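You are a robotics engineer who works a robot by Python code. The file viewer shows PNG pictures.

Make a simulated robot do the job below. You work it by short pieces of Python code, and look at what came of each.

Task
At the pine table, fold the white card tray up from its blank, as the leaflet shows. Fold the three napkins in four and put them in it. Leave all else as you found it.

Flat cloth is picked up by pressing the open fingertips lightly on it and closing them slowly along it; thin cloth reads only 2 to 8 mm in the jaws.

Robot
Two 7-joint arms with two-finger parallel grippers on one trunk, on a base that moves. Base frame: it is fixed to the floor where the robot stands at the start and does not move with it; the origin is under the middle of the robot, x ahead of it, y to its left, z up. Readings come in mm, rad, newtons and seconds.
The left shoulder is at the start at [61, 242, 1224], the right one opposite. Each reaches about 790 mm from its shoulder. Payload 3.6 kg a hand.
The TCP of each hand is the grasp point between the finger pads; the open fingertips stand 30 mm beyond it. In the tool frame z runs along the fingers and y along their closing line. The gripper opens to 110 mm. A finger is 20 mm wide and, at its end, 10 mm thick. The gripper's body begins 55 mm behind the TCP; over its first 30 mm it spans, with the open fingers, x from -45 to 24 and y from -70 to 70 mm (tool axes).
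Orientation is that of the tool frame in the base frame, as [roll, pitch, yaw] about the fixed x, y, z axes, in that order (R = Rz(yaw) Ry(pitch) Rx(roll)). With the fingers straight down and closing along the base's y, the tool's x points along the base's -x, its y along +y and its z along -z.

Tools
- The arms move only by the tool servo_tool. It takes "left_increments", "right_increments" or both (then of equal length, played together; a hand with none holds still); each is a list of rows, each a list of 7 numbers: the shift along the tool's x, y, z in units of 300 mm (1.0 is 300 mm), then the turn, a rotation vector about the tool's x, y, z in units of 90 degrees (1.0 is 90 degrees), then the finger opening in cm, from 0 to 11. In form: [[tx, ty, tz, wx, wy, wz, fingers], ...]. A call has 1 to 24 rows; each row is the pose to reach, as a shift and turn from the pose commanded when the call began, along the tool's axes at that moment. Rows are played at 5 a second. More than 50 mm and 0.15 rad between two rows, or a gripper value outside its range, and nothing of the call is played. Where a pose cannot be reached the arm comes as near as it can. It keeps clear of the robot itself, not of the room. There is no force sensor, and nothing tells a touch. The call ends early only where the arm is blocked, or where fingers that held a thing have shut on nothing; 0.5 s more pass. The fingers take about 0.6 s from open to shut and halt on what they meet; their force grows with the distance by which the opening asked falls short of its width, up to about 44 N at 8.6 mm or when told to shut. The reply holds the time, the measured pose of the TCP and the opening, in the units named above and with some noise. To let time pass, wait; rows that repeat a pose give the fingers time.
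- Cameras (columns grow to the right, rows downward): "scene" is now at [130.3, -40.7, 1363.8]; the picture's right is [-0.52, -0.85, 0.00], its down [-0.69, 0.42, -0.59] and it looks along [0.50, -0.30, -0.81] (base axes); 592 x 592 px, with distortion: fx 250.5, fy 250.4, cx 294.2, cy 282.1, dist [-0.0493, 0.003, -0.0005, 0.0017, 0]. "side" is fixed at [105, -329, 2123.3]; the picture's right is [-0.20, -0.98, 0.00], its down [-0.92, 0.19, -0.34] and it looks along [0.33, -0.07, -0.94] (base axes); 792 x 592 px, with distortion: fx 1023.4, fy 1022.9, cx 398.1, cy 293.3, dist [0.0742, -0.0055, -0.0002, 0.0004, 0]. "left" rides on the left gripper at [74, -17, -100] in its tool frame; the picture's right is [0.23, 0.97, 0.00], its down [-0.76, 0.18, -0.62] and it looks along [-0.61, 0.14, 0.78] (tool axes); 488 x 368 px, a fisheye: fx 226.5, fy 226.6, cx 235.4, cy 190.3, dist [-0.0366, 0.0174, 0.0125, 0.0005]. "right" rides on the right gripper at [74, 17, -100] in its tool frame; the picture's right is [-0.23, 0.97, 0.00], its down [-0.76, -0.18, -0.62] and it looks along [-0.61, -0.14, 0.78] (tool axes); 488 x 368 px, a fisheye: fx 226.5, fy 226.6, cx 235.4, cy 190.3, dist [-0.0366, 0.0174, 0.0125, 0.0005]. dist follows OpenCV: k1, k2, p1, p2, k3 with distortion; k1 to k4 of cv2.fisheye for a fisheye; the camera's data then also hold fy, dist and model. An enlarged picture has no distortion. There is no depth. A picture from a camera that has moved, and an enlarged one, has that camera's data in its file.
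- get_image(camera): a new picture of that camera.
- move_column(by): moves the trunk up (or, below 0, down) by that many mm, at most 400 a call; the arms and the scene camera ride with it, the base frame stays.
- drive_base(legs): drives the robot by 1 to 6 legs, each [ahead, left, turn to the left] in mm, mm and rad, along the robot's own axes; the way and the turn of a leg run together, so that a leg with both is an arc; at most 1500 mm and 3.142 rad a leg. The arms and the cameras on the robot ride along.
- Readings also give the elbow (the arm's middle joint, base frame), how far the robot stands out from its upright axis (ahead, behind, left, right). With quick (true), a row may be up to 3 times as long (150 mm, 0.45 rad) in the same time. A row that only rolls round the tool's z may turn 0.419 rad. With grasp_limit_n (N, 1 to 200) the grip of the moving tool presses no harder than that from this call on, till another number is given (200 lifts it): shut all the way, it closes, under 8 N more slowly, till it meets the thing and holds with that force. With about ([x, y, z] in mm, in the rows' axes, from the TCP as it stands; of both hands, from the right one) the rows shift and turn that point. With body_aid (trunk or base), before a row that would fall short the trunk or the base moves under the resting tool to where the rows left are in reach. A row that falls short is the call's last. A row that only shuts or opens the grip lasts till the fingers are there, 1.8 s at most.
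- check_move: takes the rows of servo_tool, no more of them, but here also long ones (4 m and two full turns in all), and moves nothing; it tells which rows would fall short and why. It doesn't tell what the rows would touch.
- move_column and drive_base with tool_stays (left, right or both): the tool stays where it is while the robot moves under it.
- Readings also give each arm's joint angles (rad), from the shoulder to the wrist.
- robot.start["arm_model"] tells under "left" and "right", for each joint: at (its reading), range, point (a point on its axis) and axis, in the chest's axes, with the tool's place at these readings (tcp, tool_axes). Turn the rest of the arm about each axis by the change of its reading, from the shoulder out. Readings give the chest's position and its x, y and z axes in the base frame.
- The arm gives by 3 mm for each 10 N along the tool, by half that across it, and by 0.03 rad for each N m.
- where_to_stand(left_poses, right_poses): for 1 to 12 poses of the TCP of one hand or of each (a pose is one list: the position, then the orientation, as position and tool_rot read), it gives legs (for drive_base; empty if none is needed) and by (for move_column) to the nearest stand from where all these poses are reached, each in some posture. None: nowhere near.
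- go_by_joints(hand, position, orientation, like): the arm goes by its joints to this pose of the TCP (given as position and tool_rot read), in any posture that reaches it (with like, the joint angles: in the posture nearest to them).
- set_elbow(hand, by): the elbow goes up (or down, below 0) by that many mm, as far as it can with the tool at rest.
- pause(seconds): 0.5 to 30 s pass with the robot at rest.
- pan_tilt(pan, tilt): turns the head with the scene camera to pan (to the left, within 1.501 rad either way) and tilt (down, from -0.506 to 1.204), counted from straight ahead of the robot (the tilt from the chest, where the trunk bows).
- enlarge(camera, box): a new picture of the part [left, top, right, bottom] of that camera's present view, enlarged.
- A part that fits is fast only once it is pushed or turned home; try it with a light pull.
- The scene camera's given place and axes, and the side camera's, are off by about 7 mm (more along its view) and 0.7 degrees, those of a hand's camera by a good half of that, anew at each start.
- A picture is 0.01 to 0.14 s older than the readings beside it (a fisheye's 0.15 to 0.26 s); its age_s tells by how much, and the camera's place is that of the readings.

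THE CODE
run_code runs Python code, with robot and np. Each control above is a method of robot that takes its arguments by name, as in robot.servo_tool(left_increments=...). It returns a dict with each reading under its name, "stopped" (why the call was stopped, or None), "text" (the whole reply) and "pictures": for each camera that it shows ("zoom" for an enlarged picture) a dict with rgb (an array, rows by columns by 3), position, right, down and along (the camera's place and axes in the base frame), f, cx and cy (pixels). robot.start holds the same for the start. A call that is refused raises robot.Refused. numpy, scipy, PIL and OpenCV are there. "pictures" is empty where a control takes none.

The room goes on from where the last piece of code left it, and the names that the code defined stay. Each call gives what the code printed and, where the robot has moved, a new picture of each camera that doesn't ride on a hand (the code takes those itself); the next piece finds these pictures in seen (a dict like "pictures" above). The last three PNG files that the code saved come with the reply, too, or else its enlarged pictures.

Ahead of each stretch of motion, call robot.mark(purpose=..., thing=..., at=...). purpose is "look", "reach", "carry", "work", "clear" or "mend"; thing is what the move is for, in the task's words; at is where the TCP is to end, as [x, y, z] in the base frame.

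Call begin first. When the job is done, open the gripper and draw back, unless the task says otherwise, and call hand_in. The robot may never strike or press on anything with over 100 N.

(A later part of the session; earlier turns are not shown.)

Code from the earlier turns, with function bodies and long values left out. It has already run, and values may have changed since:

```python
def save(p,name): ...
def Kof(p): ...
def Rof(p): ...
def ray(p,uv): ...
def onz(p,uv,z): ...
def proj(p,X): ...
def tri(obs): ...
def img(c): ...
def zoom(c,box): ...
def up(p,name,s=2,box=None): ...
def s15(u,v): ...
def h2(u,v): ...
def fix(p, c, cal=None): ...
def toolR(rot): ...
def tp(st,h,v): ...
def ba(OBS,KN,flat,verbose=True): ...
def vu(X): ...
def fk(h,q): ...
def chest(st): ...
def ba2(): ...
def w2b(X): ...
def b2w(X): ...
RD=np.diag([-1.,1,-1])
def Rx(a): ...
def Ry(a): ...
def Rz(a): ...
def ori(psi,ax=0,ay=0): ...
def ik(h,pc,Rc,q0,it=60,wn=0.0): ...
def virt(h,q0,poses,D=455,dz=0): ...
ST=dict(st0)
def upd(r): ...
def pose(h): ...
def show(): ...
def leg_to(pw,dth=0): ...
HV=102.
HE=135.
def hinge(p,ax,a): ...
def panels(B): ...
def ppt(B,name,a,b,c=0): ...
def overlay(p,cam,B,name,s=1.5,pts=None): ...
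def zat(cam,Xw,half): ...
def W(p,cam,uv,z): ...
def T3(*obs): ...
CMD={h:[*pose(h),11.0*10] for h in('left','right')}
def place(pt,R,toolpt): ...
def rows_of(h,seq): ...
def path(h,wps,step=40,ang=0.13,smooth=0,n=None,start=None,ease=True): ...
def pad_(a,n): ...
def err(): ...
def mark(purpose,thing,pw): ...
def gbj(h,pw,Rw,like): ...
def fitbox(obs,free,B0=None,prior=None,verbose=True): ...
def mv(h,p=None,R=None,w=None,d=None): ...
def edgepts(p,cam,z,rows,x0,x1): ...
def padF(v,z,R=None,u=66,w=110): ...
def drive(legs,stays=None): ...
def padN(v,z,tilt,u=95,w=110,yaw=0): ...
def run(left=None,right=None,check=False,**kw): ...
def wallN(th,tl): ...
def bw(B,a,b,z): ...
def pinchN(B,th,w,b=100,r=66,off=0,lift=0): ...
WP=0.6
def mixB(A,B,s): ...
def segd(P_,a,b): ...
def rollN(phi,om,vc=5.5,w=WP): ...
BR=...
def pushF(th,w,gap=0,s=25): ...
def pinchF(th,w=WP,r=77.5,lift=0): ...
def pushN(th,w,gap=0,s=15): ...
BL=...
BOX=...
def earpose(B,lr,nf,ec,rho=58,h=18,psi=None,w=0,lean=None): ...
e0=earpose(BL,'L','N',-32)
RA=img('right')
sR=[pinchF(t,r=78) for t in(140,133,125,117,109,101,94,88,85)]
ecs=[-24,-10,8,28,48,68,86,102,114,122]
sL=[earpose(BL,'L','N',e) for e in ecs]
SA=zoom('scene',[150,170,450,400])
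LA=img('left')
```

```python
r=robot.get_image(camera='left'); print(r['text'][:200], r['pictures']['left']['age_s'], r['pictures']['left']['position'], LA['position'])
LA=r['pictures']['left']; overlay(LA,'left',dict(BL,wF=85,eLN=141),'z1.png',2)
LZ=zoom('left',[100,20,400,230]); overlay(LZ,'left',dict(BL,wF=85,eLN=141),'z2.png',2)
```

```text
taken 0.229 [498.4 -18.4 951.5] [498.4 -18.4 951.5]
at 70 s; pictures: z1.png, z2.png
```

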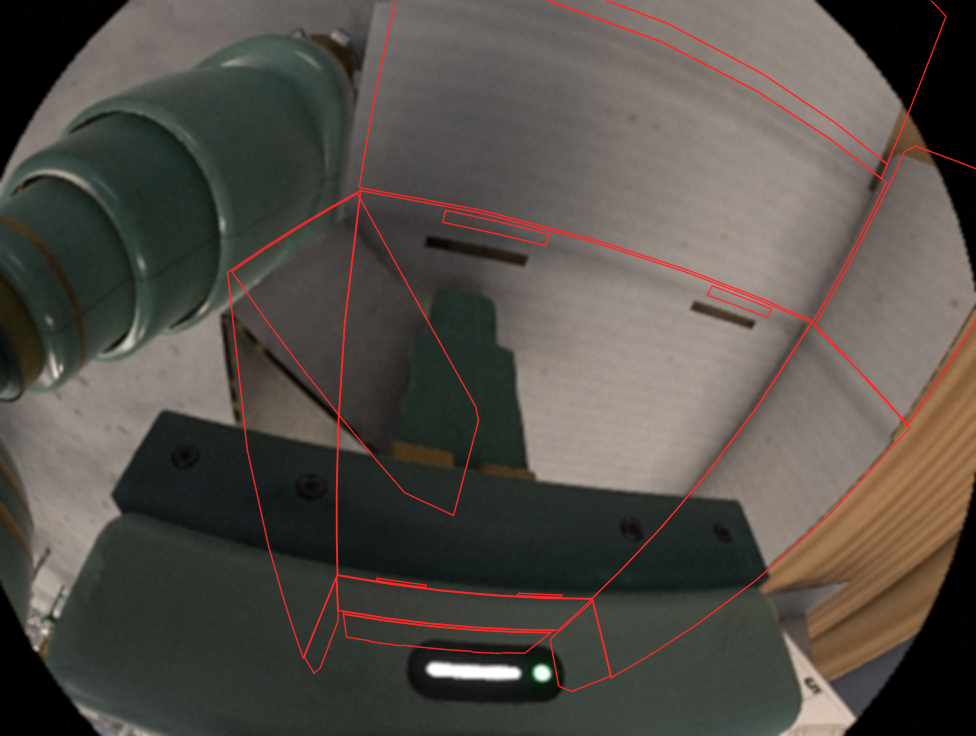

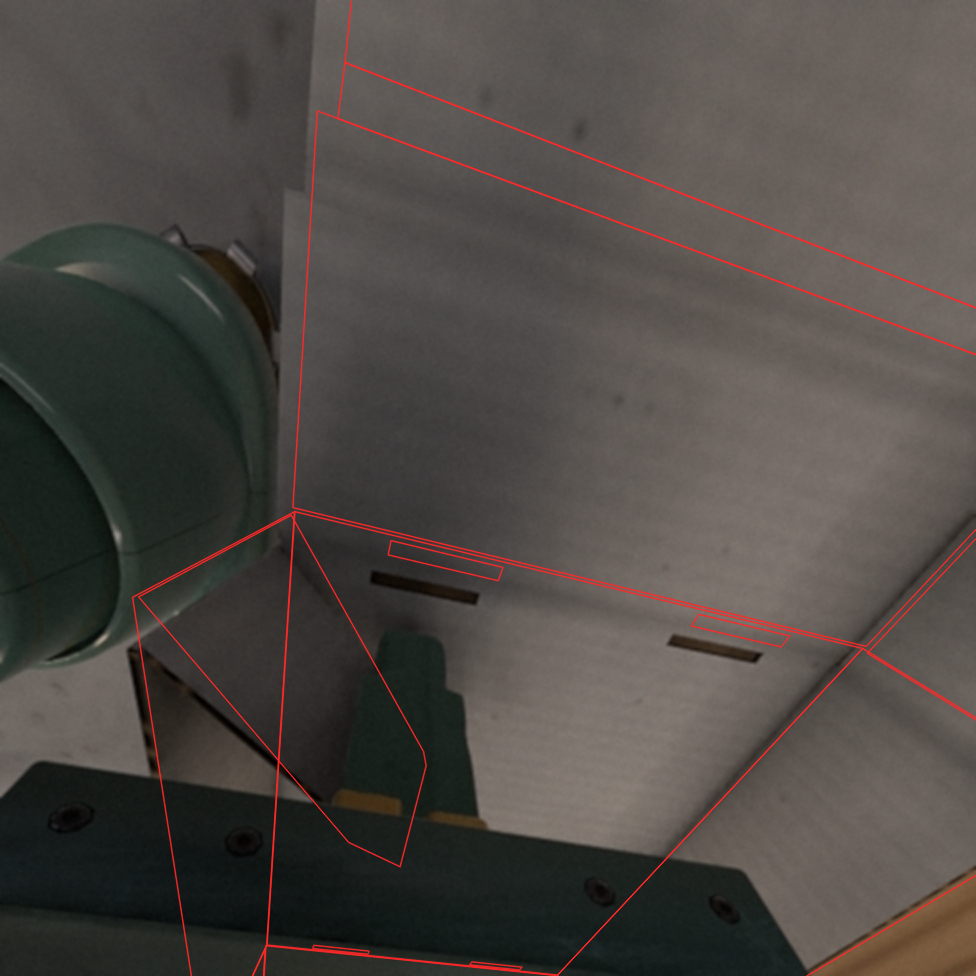

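```python
BL=dict(BL,v=-95.5,u=-1.5,yaw=-1.0,wF=85,wN=79)
sL=[earpose(BL,'L','N',e,rho=r_,h=h,lean=8) for e,r_,h in((112,58,19),(94,58,24),(72,60,34),(52,68,50))]
e0=earpose(BL,'L','F',-34)
sL+=path('left',[(bw(BL,40,192,803.5+30+90),e0[1],0),(e0[0]+[2,0,70],e0[1],0),e0],step=34,smooth=18,start=sL[-1],ease=False)
mark("reach","far left ear of the tray",e0[0])
run(left=sL,quiet=True)
sL=[earpose(BL,'L','F',e) for e in [-24,-10,8,28,48,68,86,102,114,122,125]]
mark("work","far left ear of the tray",sL[-1][0])
run(left=sL)
SA=zoom('scene',[150,170,450,400]); overlay(SA,'scene',dict(BOX,wF=85,eLN=76,eLF=143),'z3.png')
```

```text
left [-35.9  97.9 852. ] err [ 0.  -1.3  0.4] [-0.   -0.09 -0.28] w 0.0 q [ 1.08  0.32 -1.23  1.36  1.6  -1.91 -0.04]
right [  13.  -100.2  881.1] err [-0.7 -0.2  1.6] [0.34 0.36 0.13] w 1.7 q [ 1.58  0.2  -1.97  1.03  2.2  -1.45 -0.36]
at 76 s; pictures: scene, side, z3.png
```

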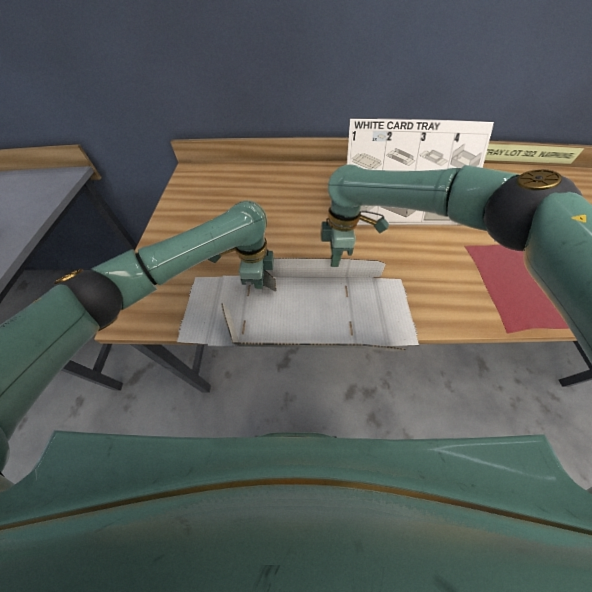

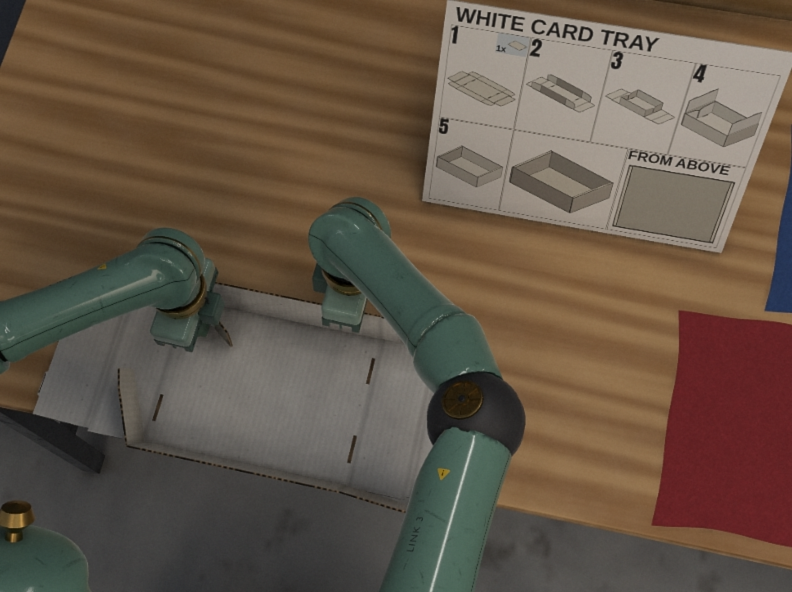

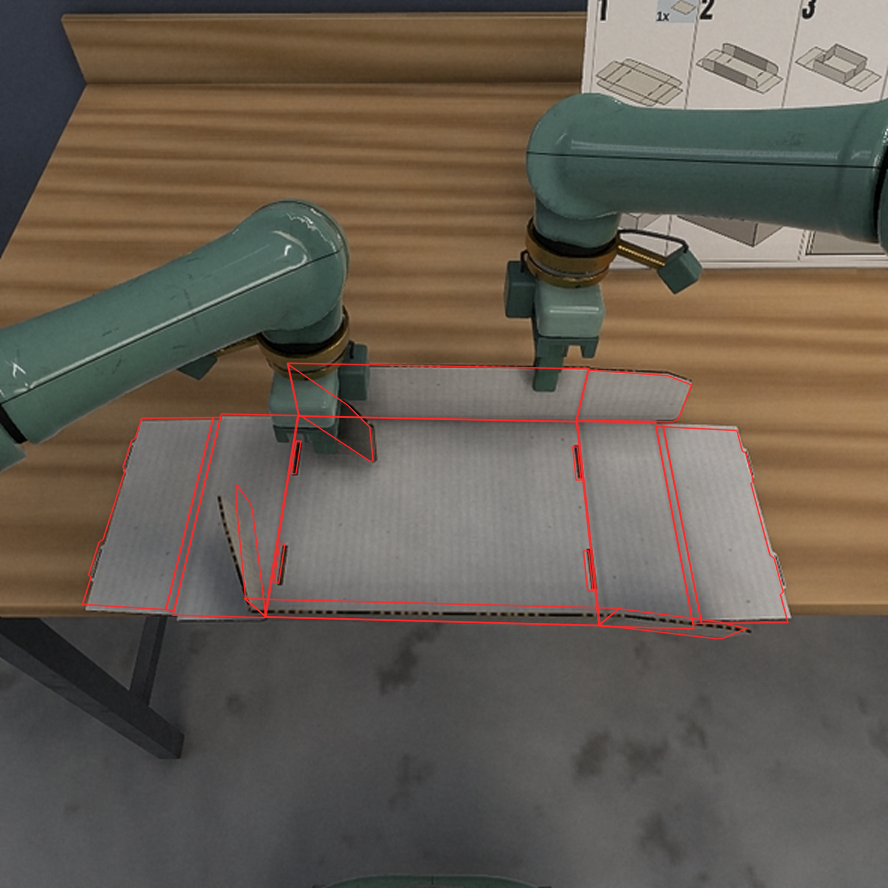

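```python
def pinchW(B,nf,th,w,b,r=69,lift=0,psi=-90):
    sv=1 if nf=='F' else -1; t=np.radians(th)
    return (bw(B,sv*(HV+r*np.cos(t)),b,B['z']-0.7+r*np.sin(t)+lift),Rz(B['yaw'])@ori(psi,0,sv*(90-th)),w)
sL=[earpose(BL,'L','F',e,rho=r_,h=h) for e,r_,h in((117,58,20),(100,58,29),(82,58,46),(72,56,70))]
g=pinchW(BL,'F',85,36,48)
sL+=path('left',[(bw(BL,62,135,803.5+30+92),sL[-1][1],5),(g[0]+[5,6,54],g[1],36),g],step=26,smooth=14,start=sL[-1],ease=False)
sL+=[pinchW(BL,'F',85,w,48) for w in(18,WP)]
mark("reach","far long wall of the tray, to steady it",g[0])
run(left=sL)
SA=zoom('scene',[150,170,450,400]); up(SA,'z3.png',1.5)
LA=img('left'); overlay(LA,'left',dict(BL,wF=85,eLN=70,eLF=75),'z1.png',2)
```

```text
left [ 13.7  43.3 871.9] err [ 0.4 -1.3  0.3] [ 0.29  0.07 -0.05] w 2.0 q [ 1.23  0.01 -1.2   0.83  1.67 -1.92 -0.22]
right [ 12.9 -99.9 881.1] err [-0.8  0.1  1.6] [0.29 0.31 0.13] w 1.7 q [ 1.59  0.2  -1.97  1.03  2.2  -1.45 -0.36]
at 79 s; pictures: scene, side, z3.png, z1.png
```

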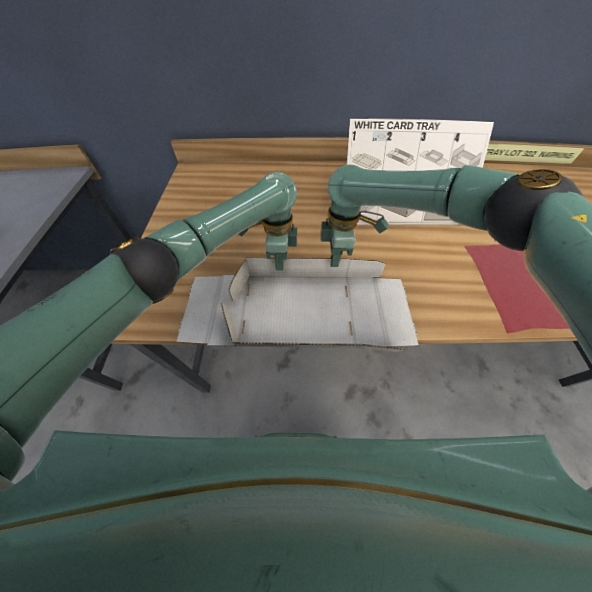

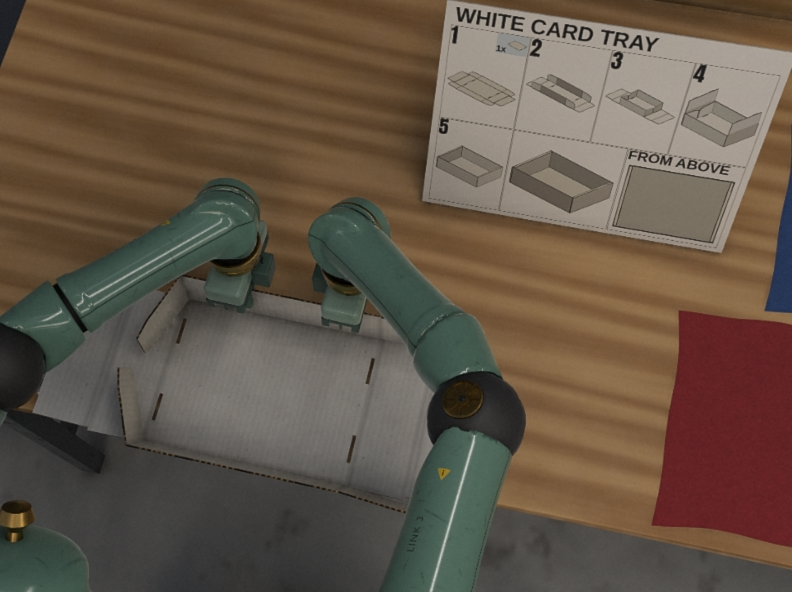

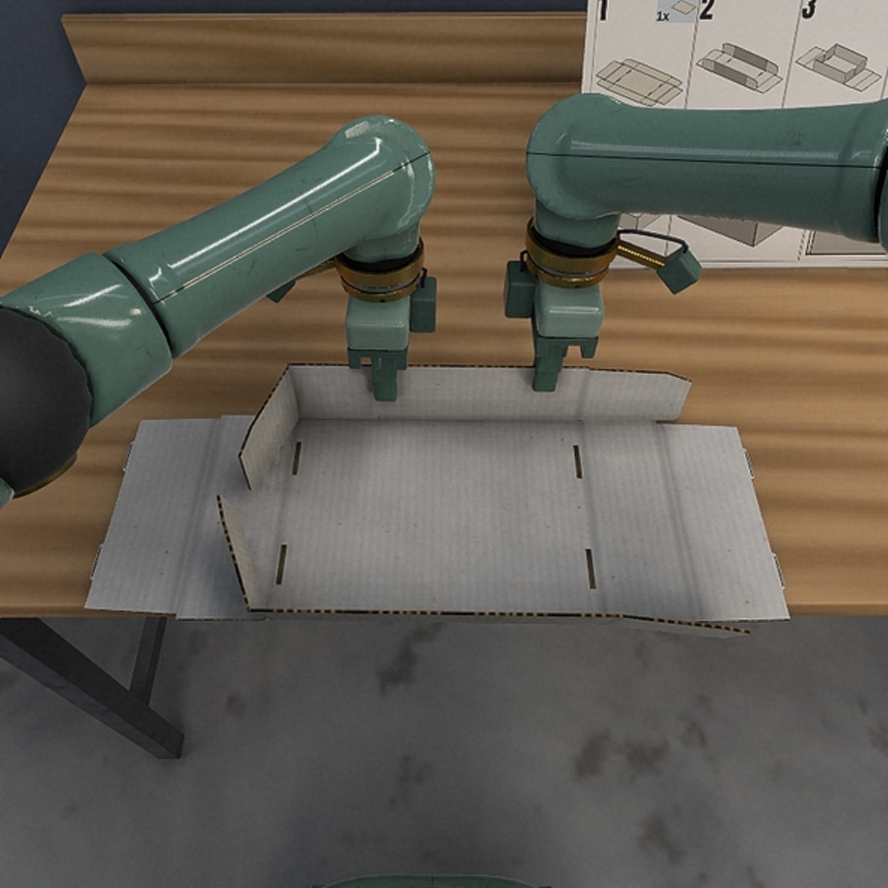

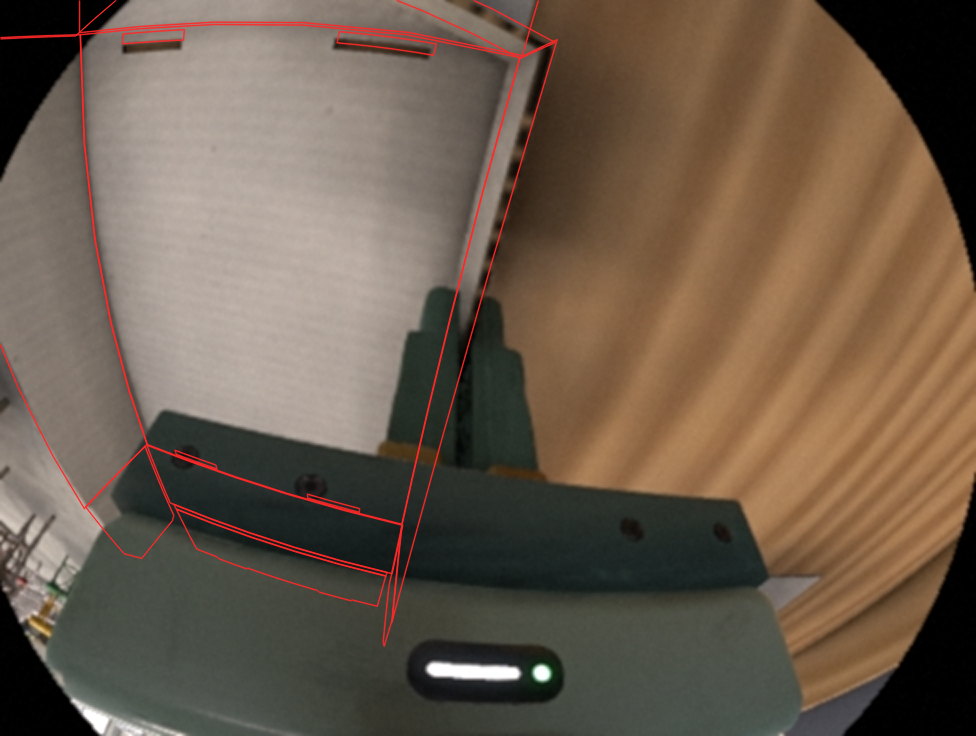

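```python
BL2=dict(BL,v=-120.,yaw=0.,wF=83)
BR=dict(BL2,v=-119.,u=0.,z=801.5,wN=77)
e0=earpose(BR,'R','F',-36)
sR=[mv('right',w=22)]+path('right',[mv('right',d=[3,-4,36],w=22),(e0[0]+[0,0,66],e0[1],0),e0],step=27,smooth=14,start=mv('right',w=22),ease=False)
sL=[mv('left')]*3+[pinchW(mixB(BL,BL2,s),'F',85-2*s,WP,48) for s in(0.15,0.5,0.85,1)]
print(len(sR))
mark("reach","far right ear of the tray",e0[0])
run(left=sL,right=sR)
BOX=dict(BR,z=801,eLN=68,eLF=70,eRN=-5)
SA=zoom('scene',[150,190,450,400]); overlay(SA,'scene',BOX,'z3.png')
```

```text
8
left [-10.   45.  872.2] err [-0.4 -1.5  0.8] [ 0.34 -0.21 -0.02] w 2.0 q [ 1.19  0.07 -1.21  0.98  1.73 -1.99 -0.09]
right [  21.8 -182.1  849.7] err [ 0.1 -0.2  0.2] [0.11 0.44 0.13] w 0.0 q [ 1.55  0.39 -2.    1.13  2.03 -1.28 -0.48]
at 81 s; pictures: scene, side, z3.png
```

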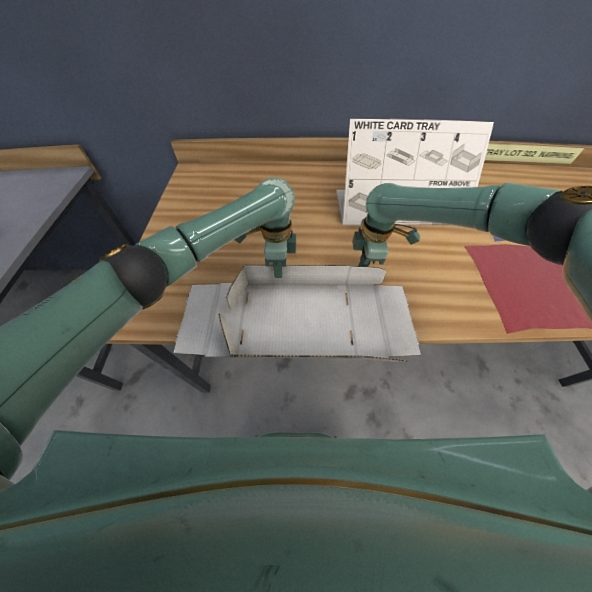

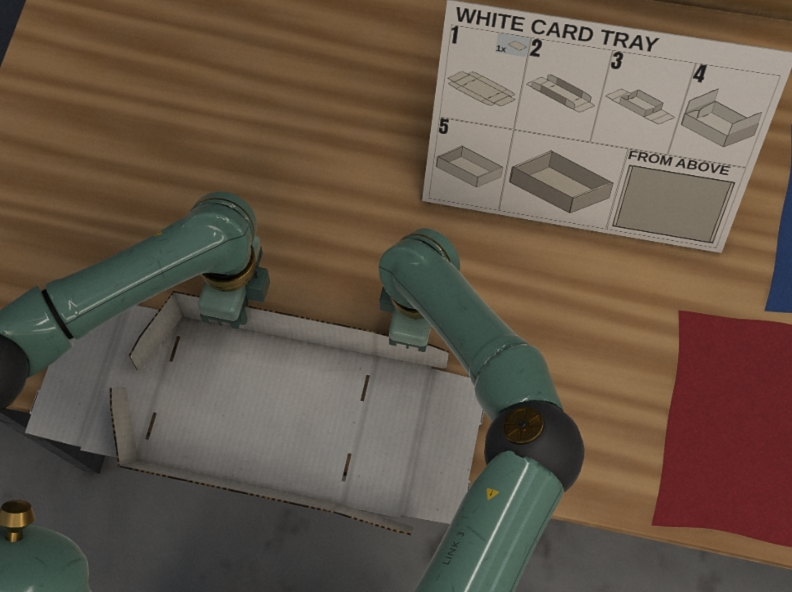

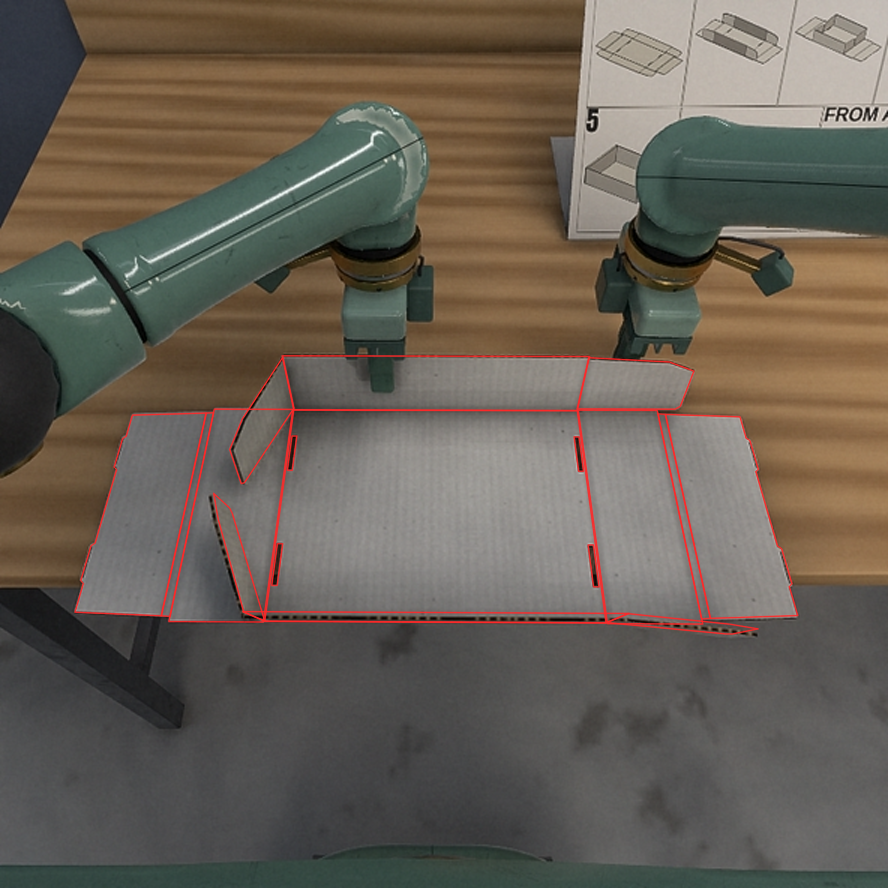

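```python
BR['wN']=75
sw=[-26,-10,8,28,48,68,86,102,115,124,128]
s1=[earpose(BR,'R','F',e) for e in sw]
mark("work","far right ear of the tray",s1[-1][0])
run(right=s1)
if np.linalg.norm(pose('right')[0]-CMD['right'][0])>4: raise RuntimeError('resists')
s2=[earpose(BR,'R','F',e,rho=r_,h=h) for e,r_,h in((118,58,19),(98,58,24),(74,60,34),(52,68,50))]
e0=earpose(BR,'R','N',-42)
s2+=path('right',[(bw(BR,-40,-192,801.5+30+92),e0[1],0),(e0[0]+[-2,0,72],e0[1],0),e0],step=34,smooth=18,start=s2[-1],ease=False)
mark("reach","near right ear of the tray",e0[0])
run(right=s2,quiet=True)
s3=[earpose(BR,'R','N',e) for e in [-32,-16,4,26,48,68,86,102,115,124,128]]
mark("work","near right ear of the tray",s3[-1][0])
run(right=s3)
SA=zoom('scene',[150,190,450,400]); overlay(SA,'scene',dict(BOX,wN=74,eRN=145,eRF=72),'z3.png')
```

```text
left [ -9.8  45.1 872.1] err [-0.2 -1.4  0.7] [ 0.29 -0.09 -0.14] w 2.0 q [ 1.19  0.07 -1.21  0.98  1.73 -1.99 -0.09]
right [-58.3 -99.8 849.4] err [-0.2 -0.5 -0.1] [0.11 0.09 0.07] w 0.0 q [ 1.61  0.34 -2.08  1.49  1.87 -1.22 -0.05]
left [-10.1  45.2 872.1] err [-0.5 -1.3  0.7] [ 0.29 -0.09 -0.48] w 2.0 q [ 1.19  0.07 -1.21  0.98  1.73 -1.99 -0.1 ]
right [-186.3  -99.5  849.8] err [-0.8 -0.2  0.3] [ 0.23 -0.02  0.13] w 0.0 q [ 1.59  0.45 -2.11  2.    1.58 -1.28  0.45]
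at 89 s; pictures: scene, side, z3.png
```

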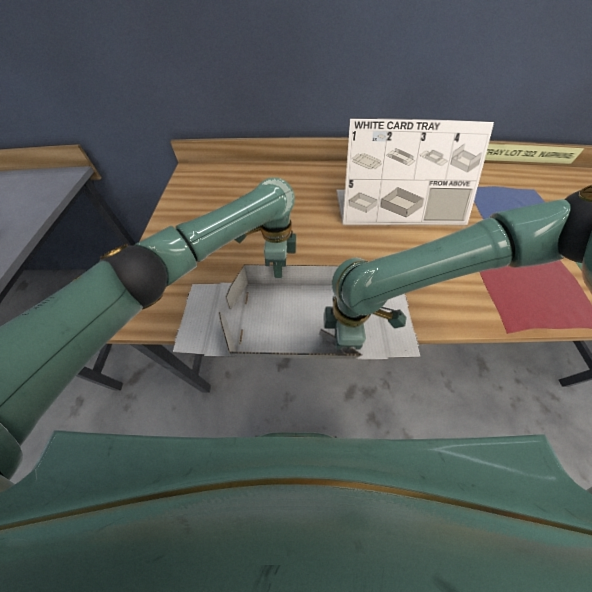

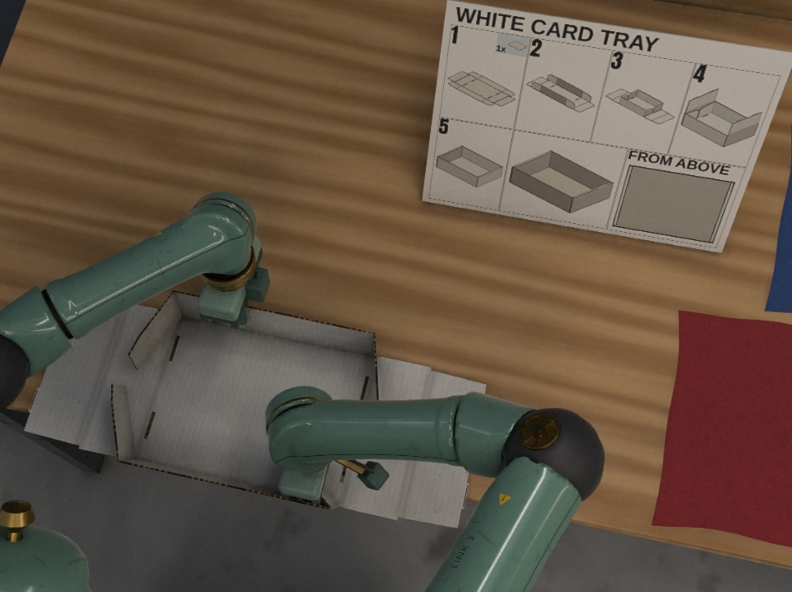

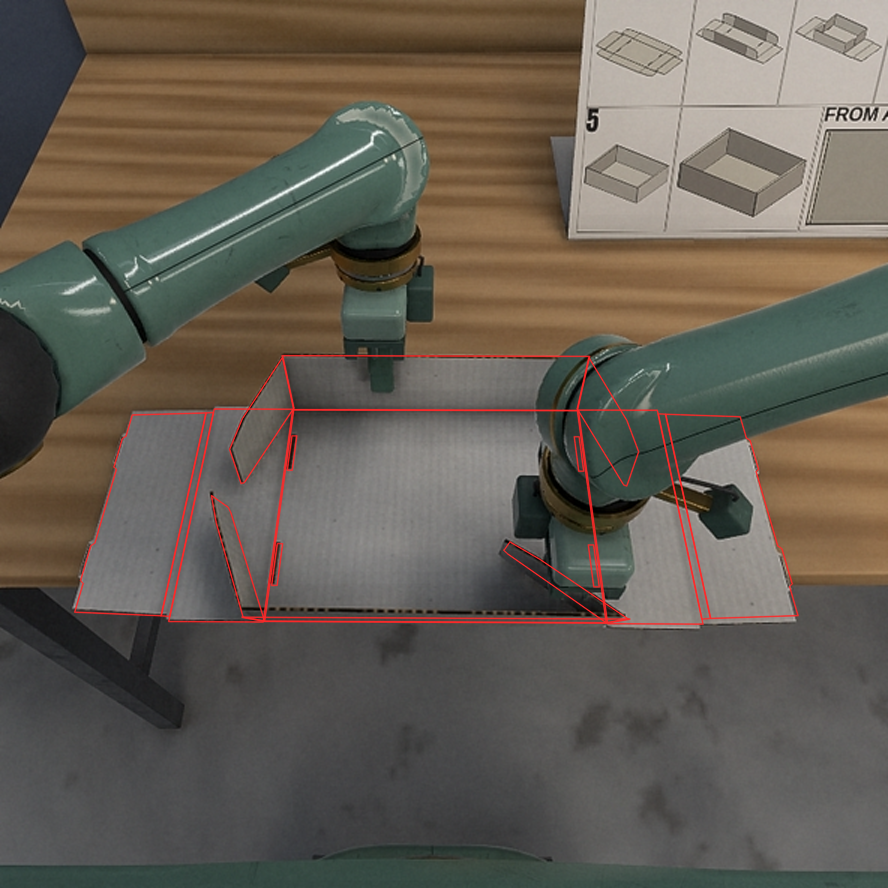

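```python
def endR(B,lr,tau,gam=0):
    su=1 if lr=='L' else -1; return Rz(B['yaw']+su*gam)@Rx(-su*tau)@RD
def endU(B,lr,a,b,z,tau,gam=0,w=0):   # upper finger's back edge at (a,b,z above the card's top)
    su=1 if lr=='L' else -1; R=endR(B,lr,tau,gam); return (place(bw(B,a,su*b,B['z']+z),R,[0,-su*(w/2+10),30]),R,w)
def endL(B,lr,a,b,z,tau,w,gam=0):     # lower finger's pad edge
    su=1 if lr=='L' else -1; R=endR(B,lr,tau,gam); return (place(bw(B,a,su*b,B['z']+z),R,[0,su*w/2,30]),R,w)
BR=dict(BR,v=-120.,yaw=-0.5)
s2=[earpose(BR,'R','N',e,rho=r_,h=h,lean=15) for e,r_,h in((118,58,19),(98,58,24),(74,60,32),(48,66,44))]
g0=endU(BR,'R',-88,304,6,55,20)
mid=(bw(BR,-80,-270,801.5+110),Rz(20)@Rx(28)@RD,0)
s2+=path('right',[mid,endU(BR,'R',-88,308,30,50,16),g0],step=30,ang=0.14,smooth=12,start=s2[-1],ease=False)
print(len(s2)); run(right=s2,check=True)
s3=[endU(BR,'R',*k) for k in[(-88,300,-10,55,20),(-87,288,-14,55,20),(-86,281,-10,55,20),(-86,280,6,55,20),(-84,275,28,55,20),(-78,263,50,56,18),(-66,245,66,57,15),(-48,221,70,58,11),(-28,196,65,60,7),(-10,172,59,61,3),(-2,152,55,62,0),(0,140,53,62,0)]]
run(right=s2[::2]+s3,check=True)
```

```text
20
20 rows: every row is in reach
22 rows: every row is in reach
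at 89 s; pictures: scene, side
```

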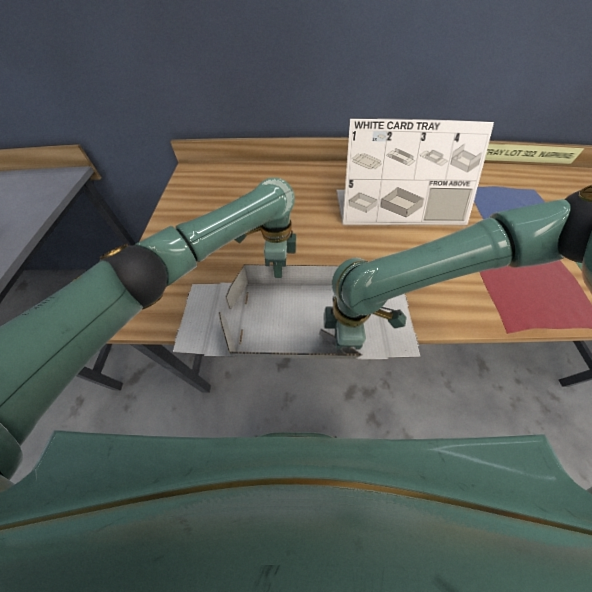

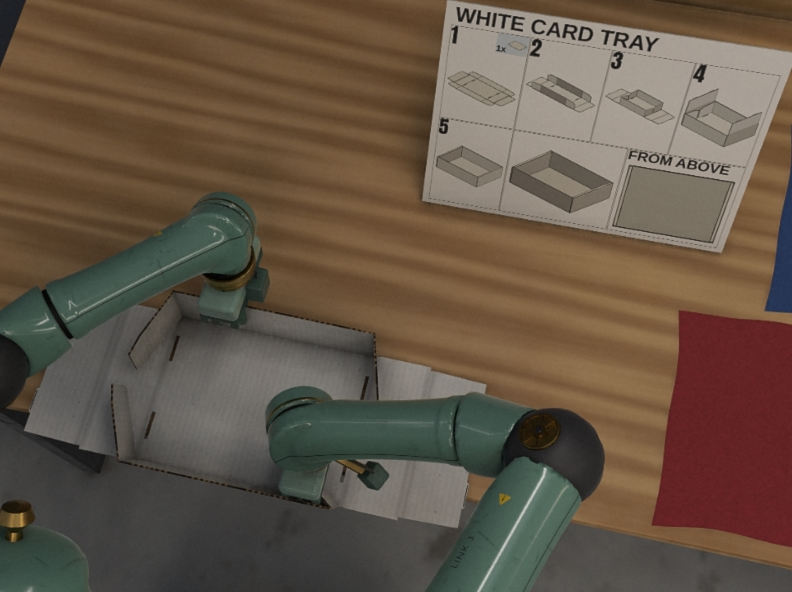

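```python
def boxpts(x,y,z,n=4): return np.array(np.meshgrid(np.linspace(*x,n),np.linspace(*y,n),np.linspace(*z,n))).reshape(3,-1).T
def grip_pts(h,w):
    cy=-17 if h=='left' else 17; P_=[]
    for s in(-1,1):
        P_+=[boxpts((-10,10),(s*w/2,s*(w/2+10)),(5,30),3),boxpts((-11,11),(s*w/2,s*(w/2+16)),(-55,5),3)]
    return np.vstack(P_),np.vstack([boxpts((-24,24),(-66,66),(-115,-55)),boxpts((-48,-24),(-28,28),(-115,-70)),boxpts((58,96),(cy-20,cy+20),(-122,-82),3)])
def clear(h,seq,zt=801):
    out=[]
    for p,R,w in seq:
        m=[]
        for Q in grip_pts(h,w):
            X=Q@R.T+p; dz=X[:,2]-zt; dv=-187-X[:,0]
            m.append(int(np.where(dv>0,np.where(dz>0,np.hypot(dz,dv),dv),dz).min()))
        out.append(tuple(m))
    print('clearance to table (fingers, body):',out)
clear('right',s2+s3)
mark("reach","right end wall of the tray",g0[0])
run(right=s2)
SA=zoom('scene',[150,190,500,420]); overlay(SA,'scene',dict(BOX,wN=74,eRN=72,eRF=72),'z3.png')
RA=img('right'); overlay(RA,'right',dict(BR,wN=74,eRN=72,eRF=72,eLN=68,eLF=70),'z1.png',2)
```

```text
clearance to table (fingers, body): [(19, 104), (24, 109), (32, 117), (44, 129), (47, 129), (50, 129), (54, 128), (58, 128), (62, 127), (66, 127), (69, 127), (73, 127), (77, 127), (74, 120), (63, 102), (52, 84), (41, 66), (31, 50), (22, 41), (15, 36), (14, 22), (13, 18), (12, 21), (13, 35), (18, 39), (34, 43), (49, 49), (53, 51), (48, 42), (42, 34), (37, 28), (35, 26)]
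left [ -9.8  44.6 872.1] err [-0.2 -1.9  0.7] [ 0.29 -0.09 -0.14] w 2.0 q [ 1.19  0.07 -1.21  0.97  1.73 -1.99 -0.1 ]
right [-222.  -332.5  816.1] err [-0.7 -0.9 -0.4] [ 0.15  0.13 -0.08] w 0.0 q [ 0.05  1.36 -0.81  1.74  2.85 -0.69 -0.33]
at 94 s; pictures: scene, side, z3.png, z1.png
```

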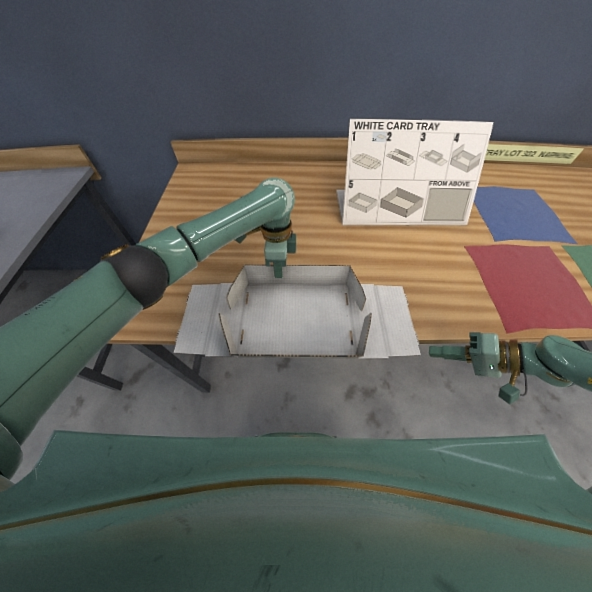

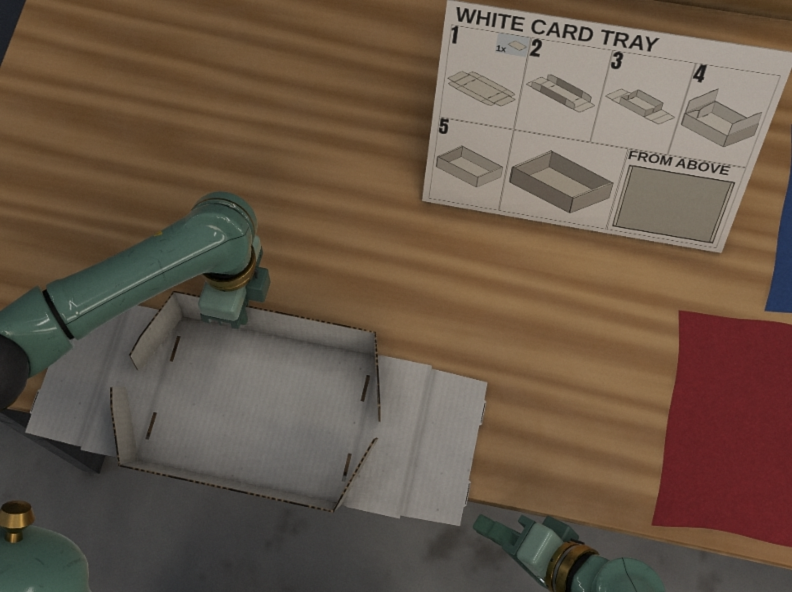

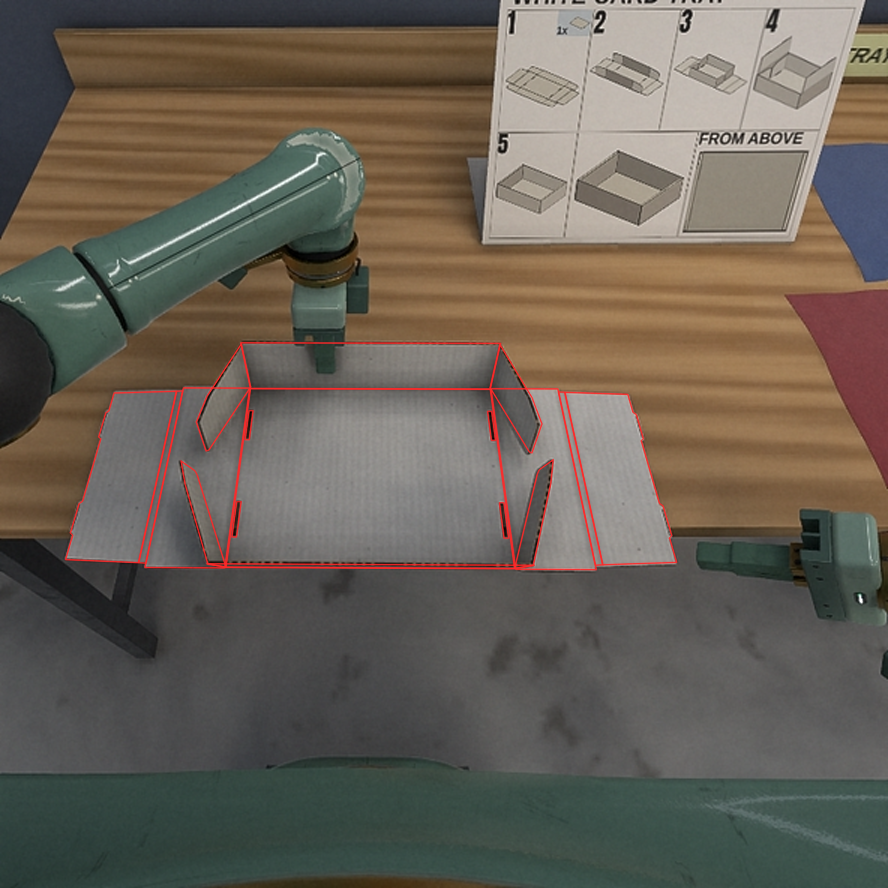

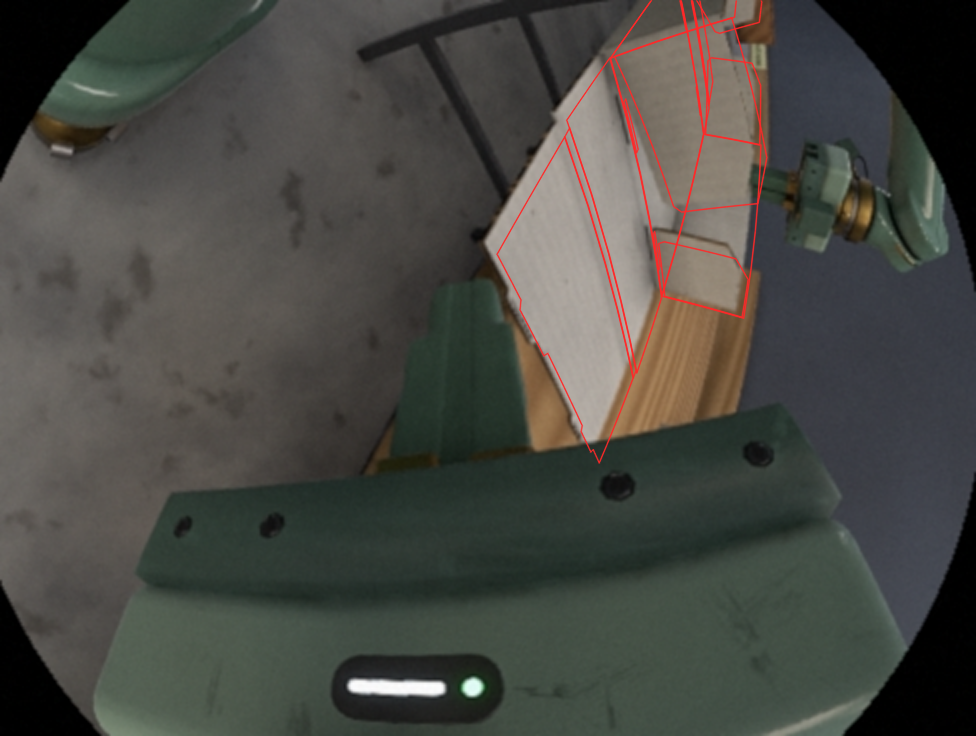

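```python
def tips(h):
    p,R=pose(h); w=ST[h+'_gripper_width']
    return np.array([p+R@[sx*10,sy*y,30] for sx in(-1,1) for sy in(-1,1) for y in(w/2,w/2+10)])
BOX=dict(BOX,wN=74,eRN=72,eRF=72,v=-119.5,yaw=-0.2)
a=zoom('scene',[395,325,465,385]); overlay(a,'scene',BOX,'z1.png',1.2,pts=tips('right'))
a=zoom('side',[420,470,560,570]); overlay(a,'side',BOX,'z2.png',1,pts=tips('right'))
RA=img('right'); overlay(RA,'right',dict(BR,wN=74,eRN=72,eRF=72,eLN=68,eLF=70),'z3.png',2)
```

```text
at 94 s; pictures: z1.png, z2.png, z3.png
```

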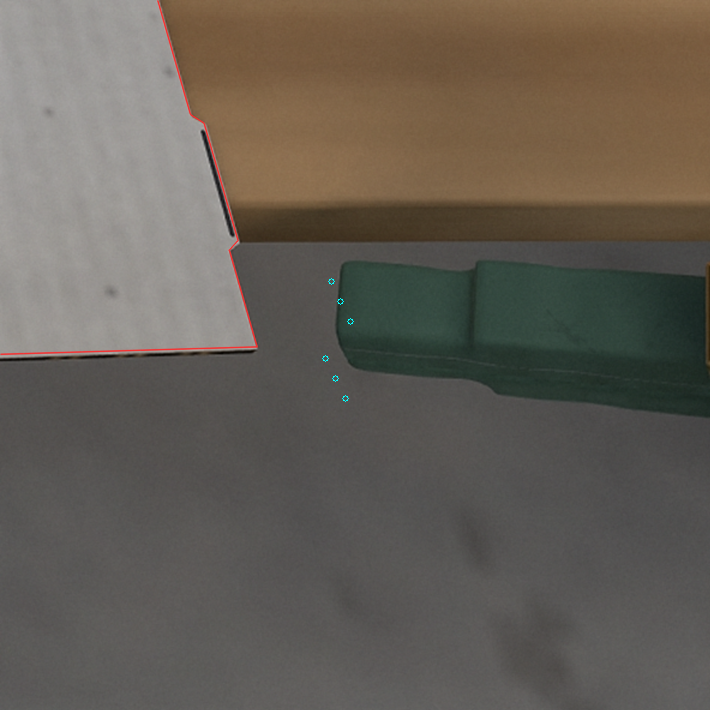

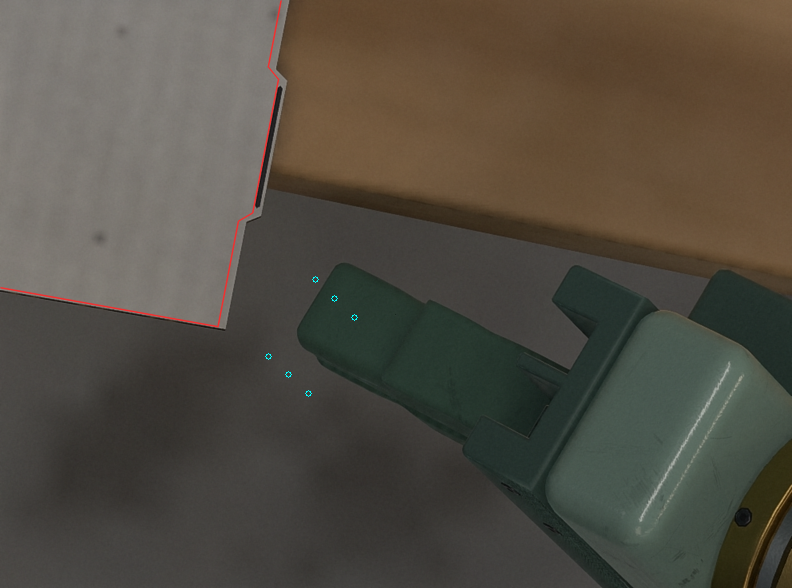

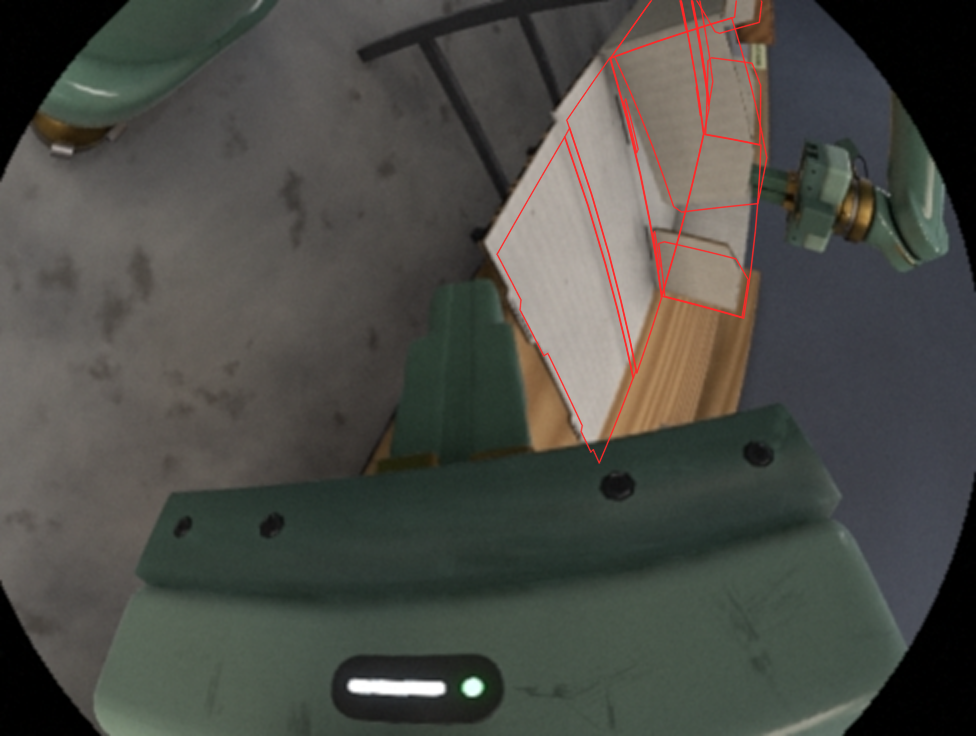

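```python
BRe=dict(BR,v=-123.,u=2.5,z=800.)
K=[(-88,300,-8,55,20),(-87,289,-14,55,20),(-86,281,-10,55,20),(-86,279,6,55,20),(-84,274,28,55,20),(-78,262,50,56,18),(-66,244,66,57,15),(-48,221,70,58,11),(-30,198,66,60,7),(-20,184,62,60.5,5)]
s3=[endU(BRe,'R',*k) for k in K]
mark("work","right end wall of the tray",s3[-1][0])
run(right=s3)
SA=zoom('scene',[220,200,460,400]); overlay(SA,'scene',dict(BOX,oR=52),'z3.png')
RA=img('right'); up(RA,'z1.png',2)
```

```text
left [ -9.7  45.3 871.8] err [-0.1 -1.2  0.4] [ 0.29 -0.32 -0.37] w 2.0 q [ 1.19  0.07 -1.21  0.98  1.73 -1.99 -0.09]
right [-147.9 -213.   869.1] err [-0.3 -0.8  1. ] [-0.07  0.12  0.45] w 0.0 q [ 0.39  1.03 -0.75  1.74  2.37 -1.04  0.34]
at 97 s; pictures: scene, side, z3.png, z1.png
```

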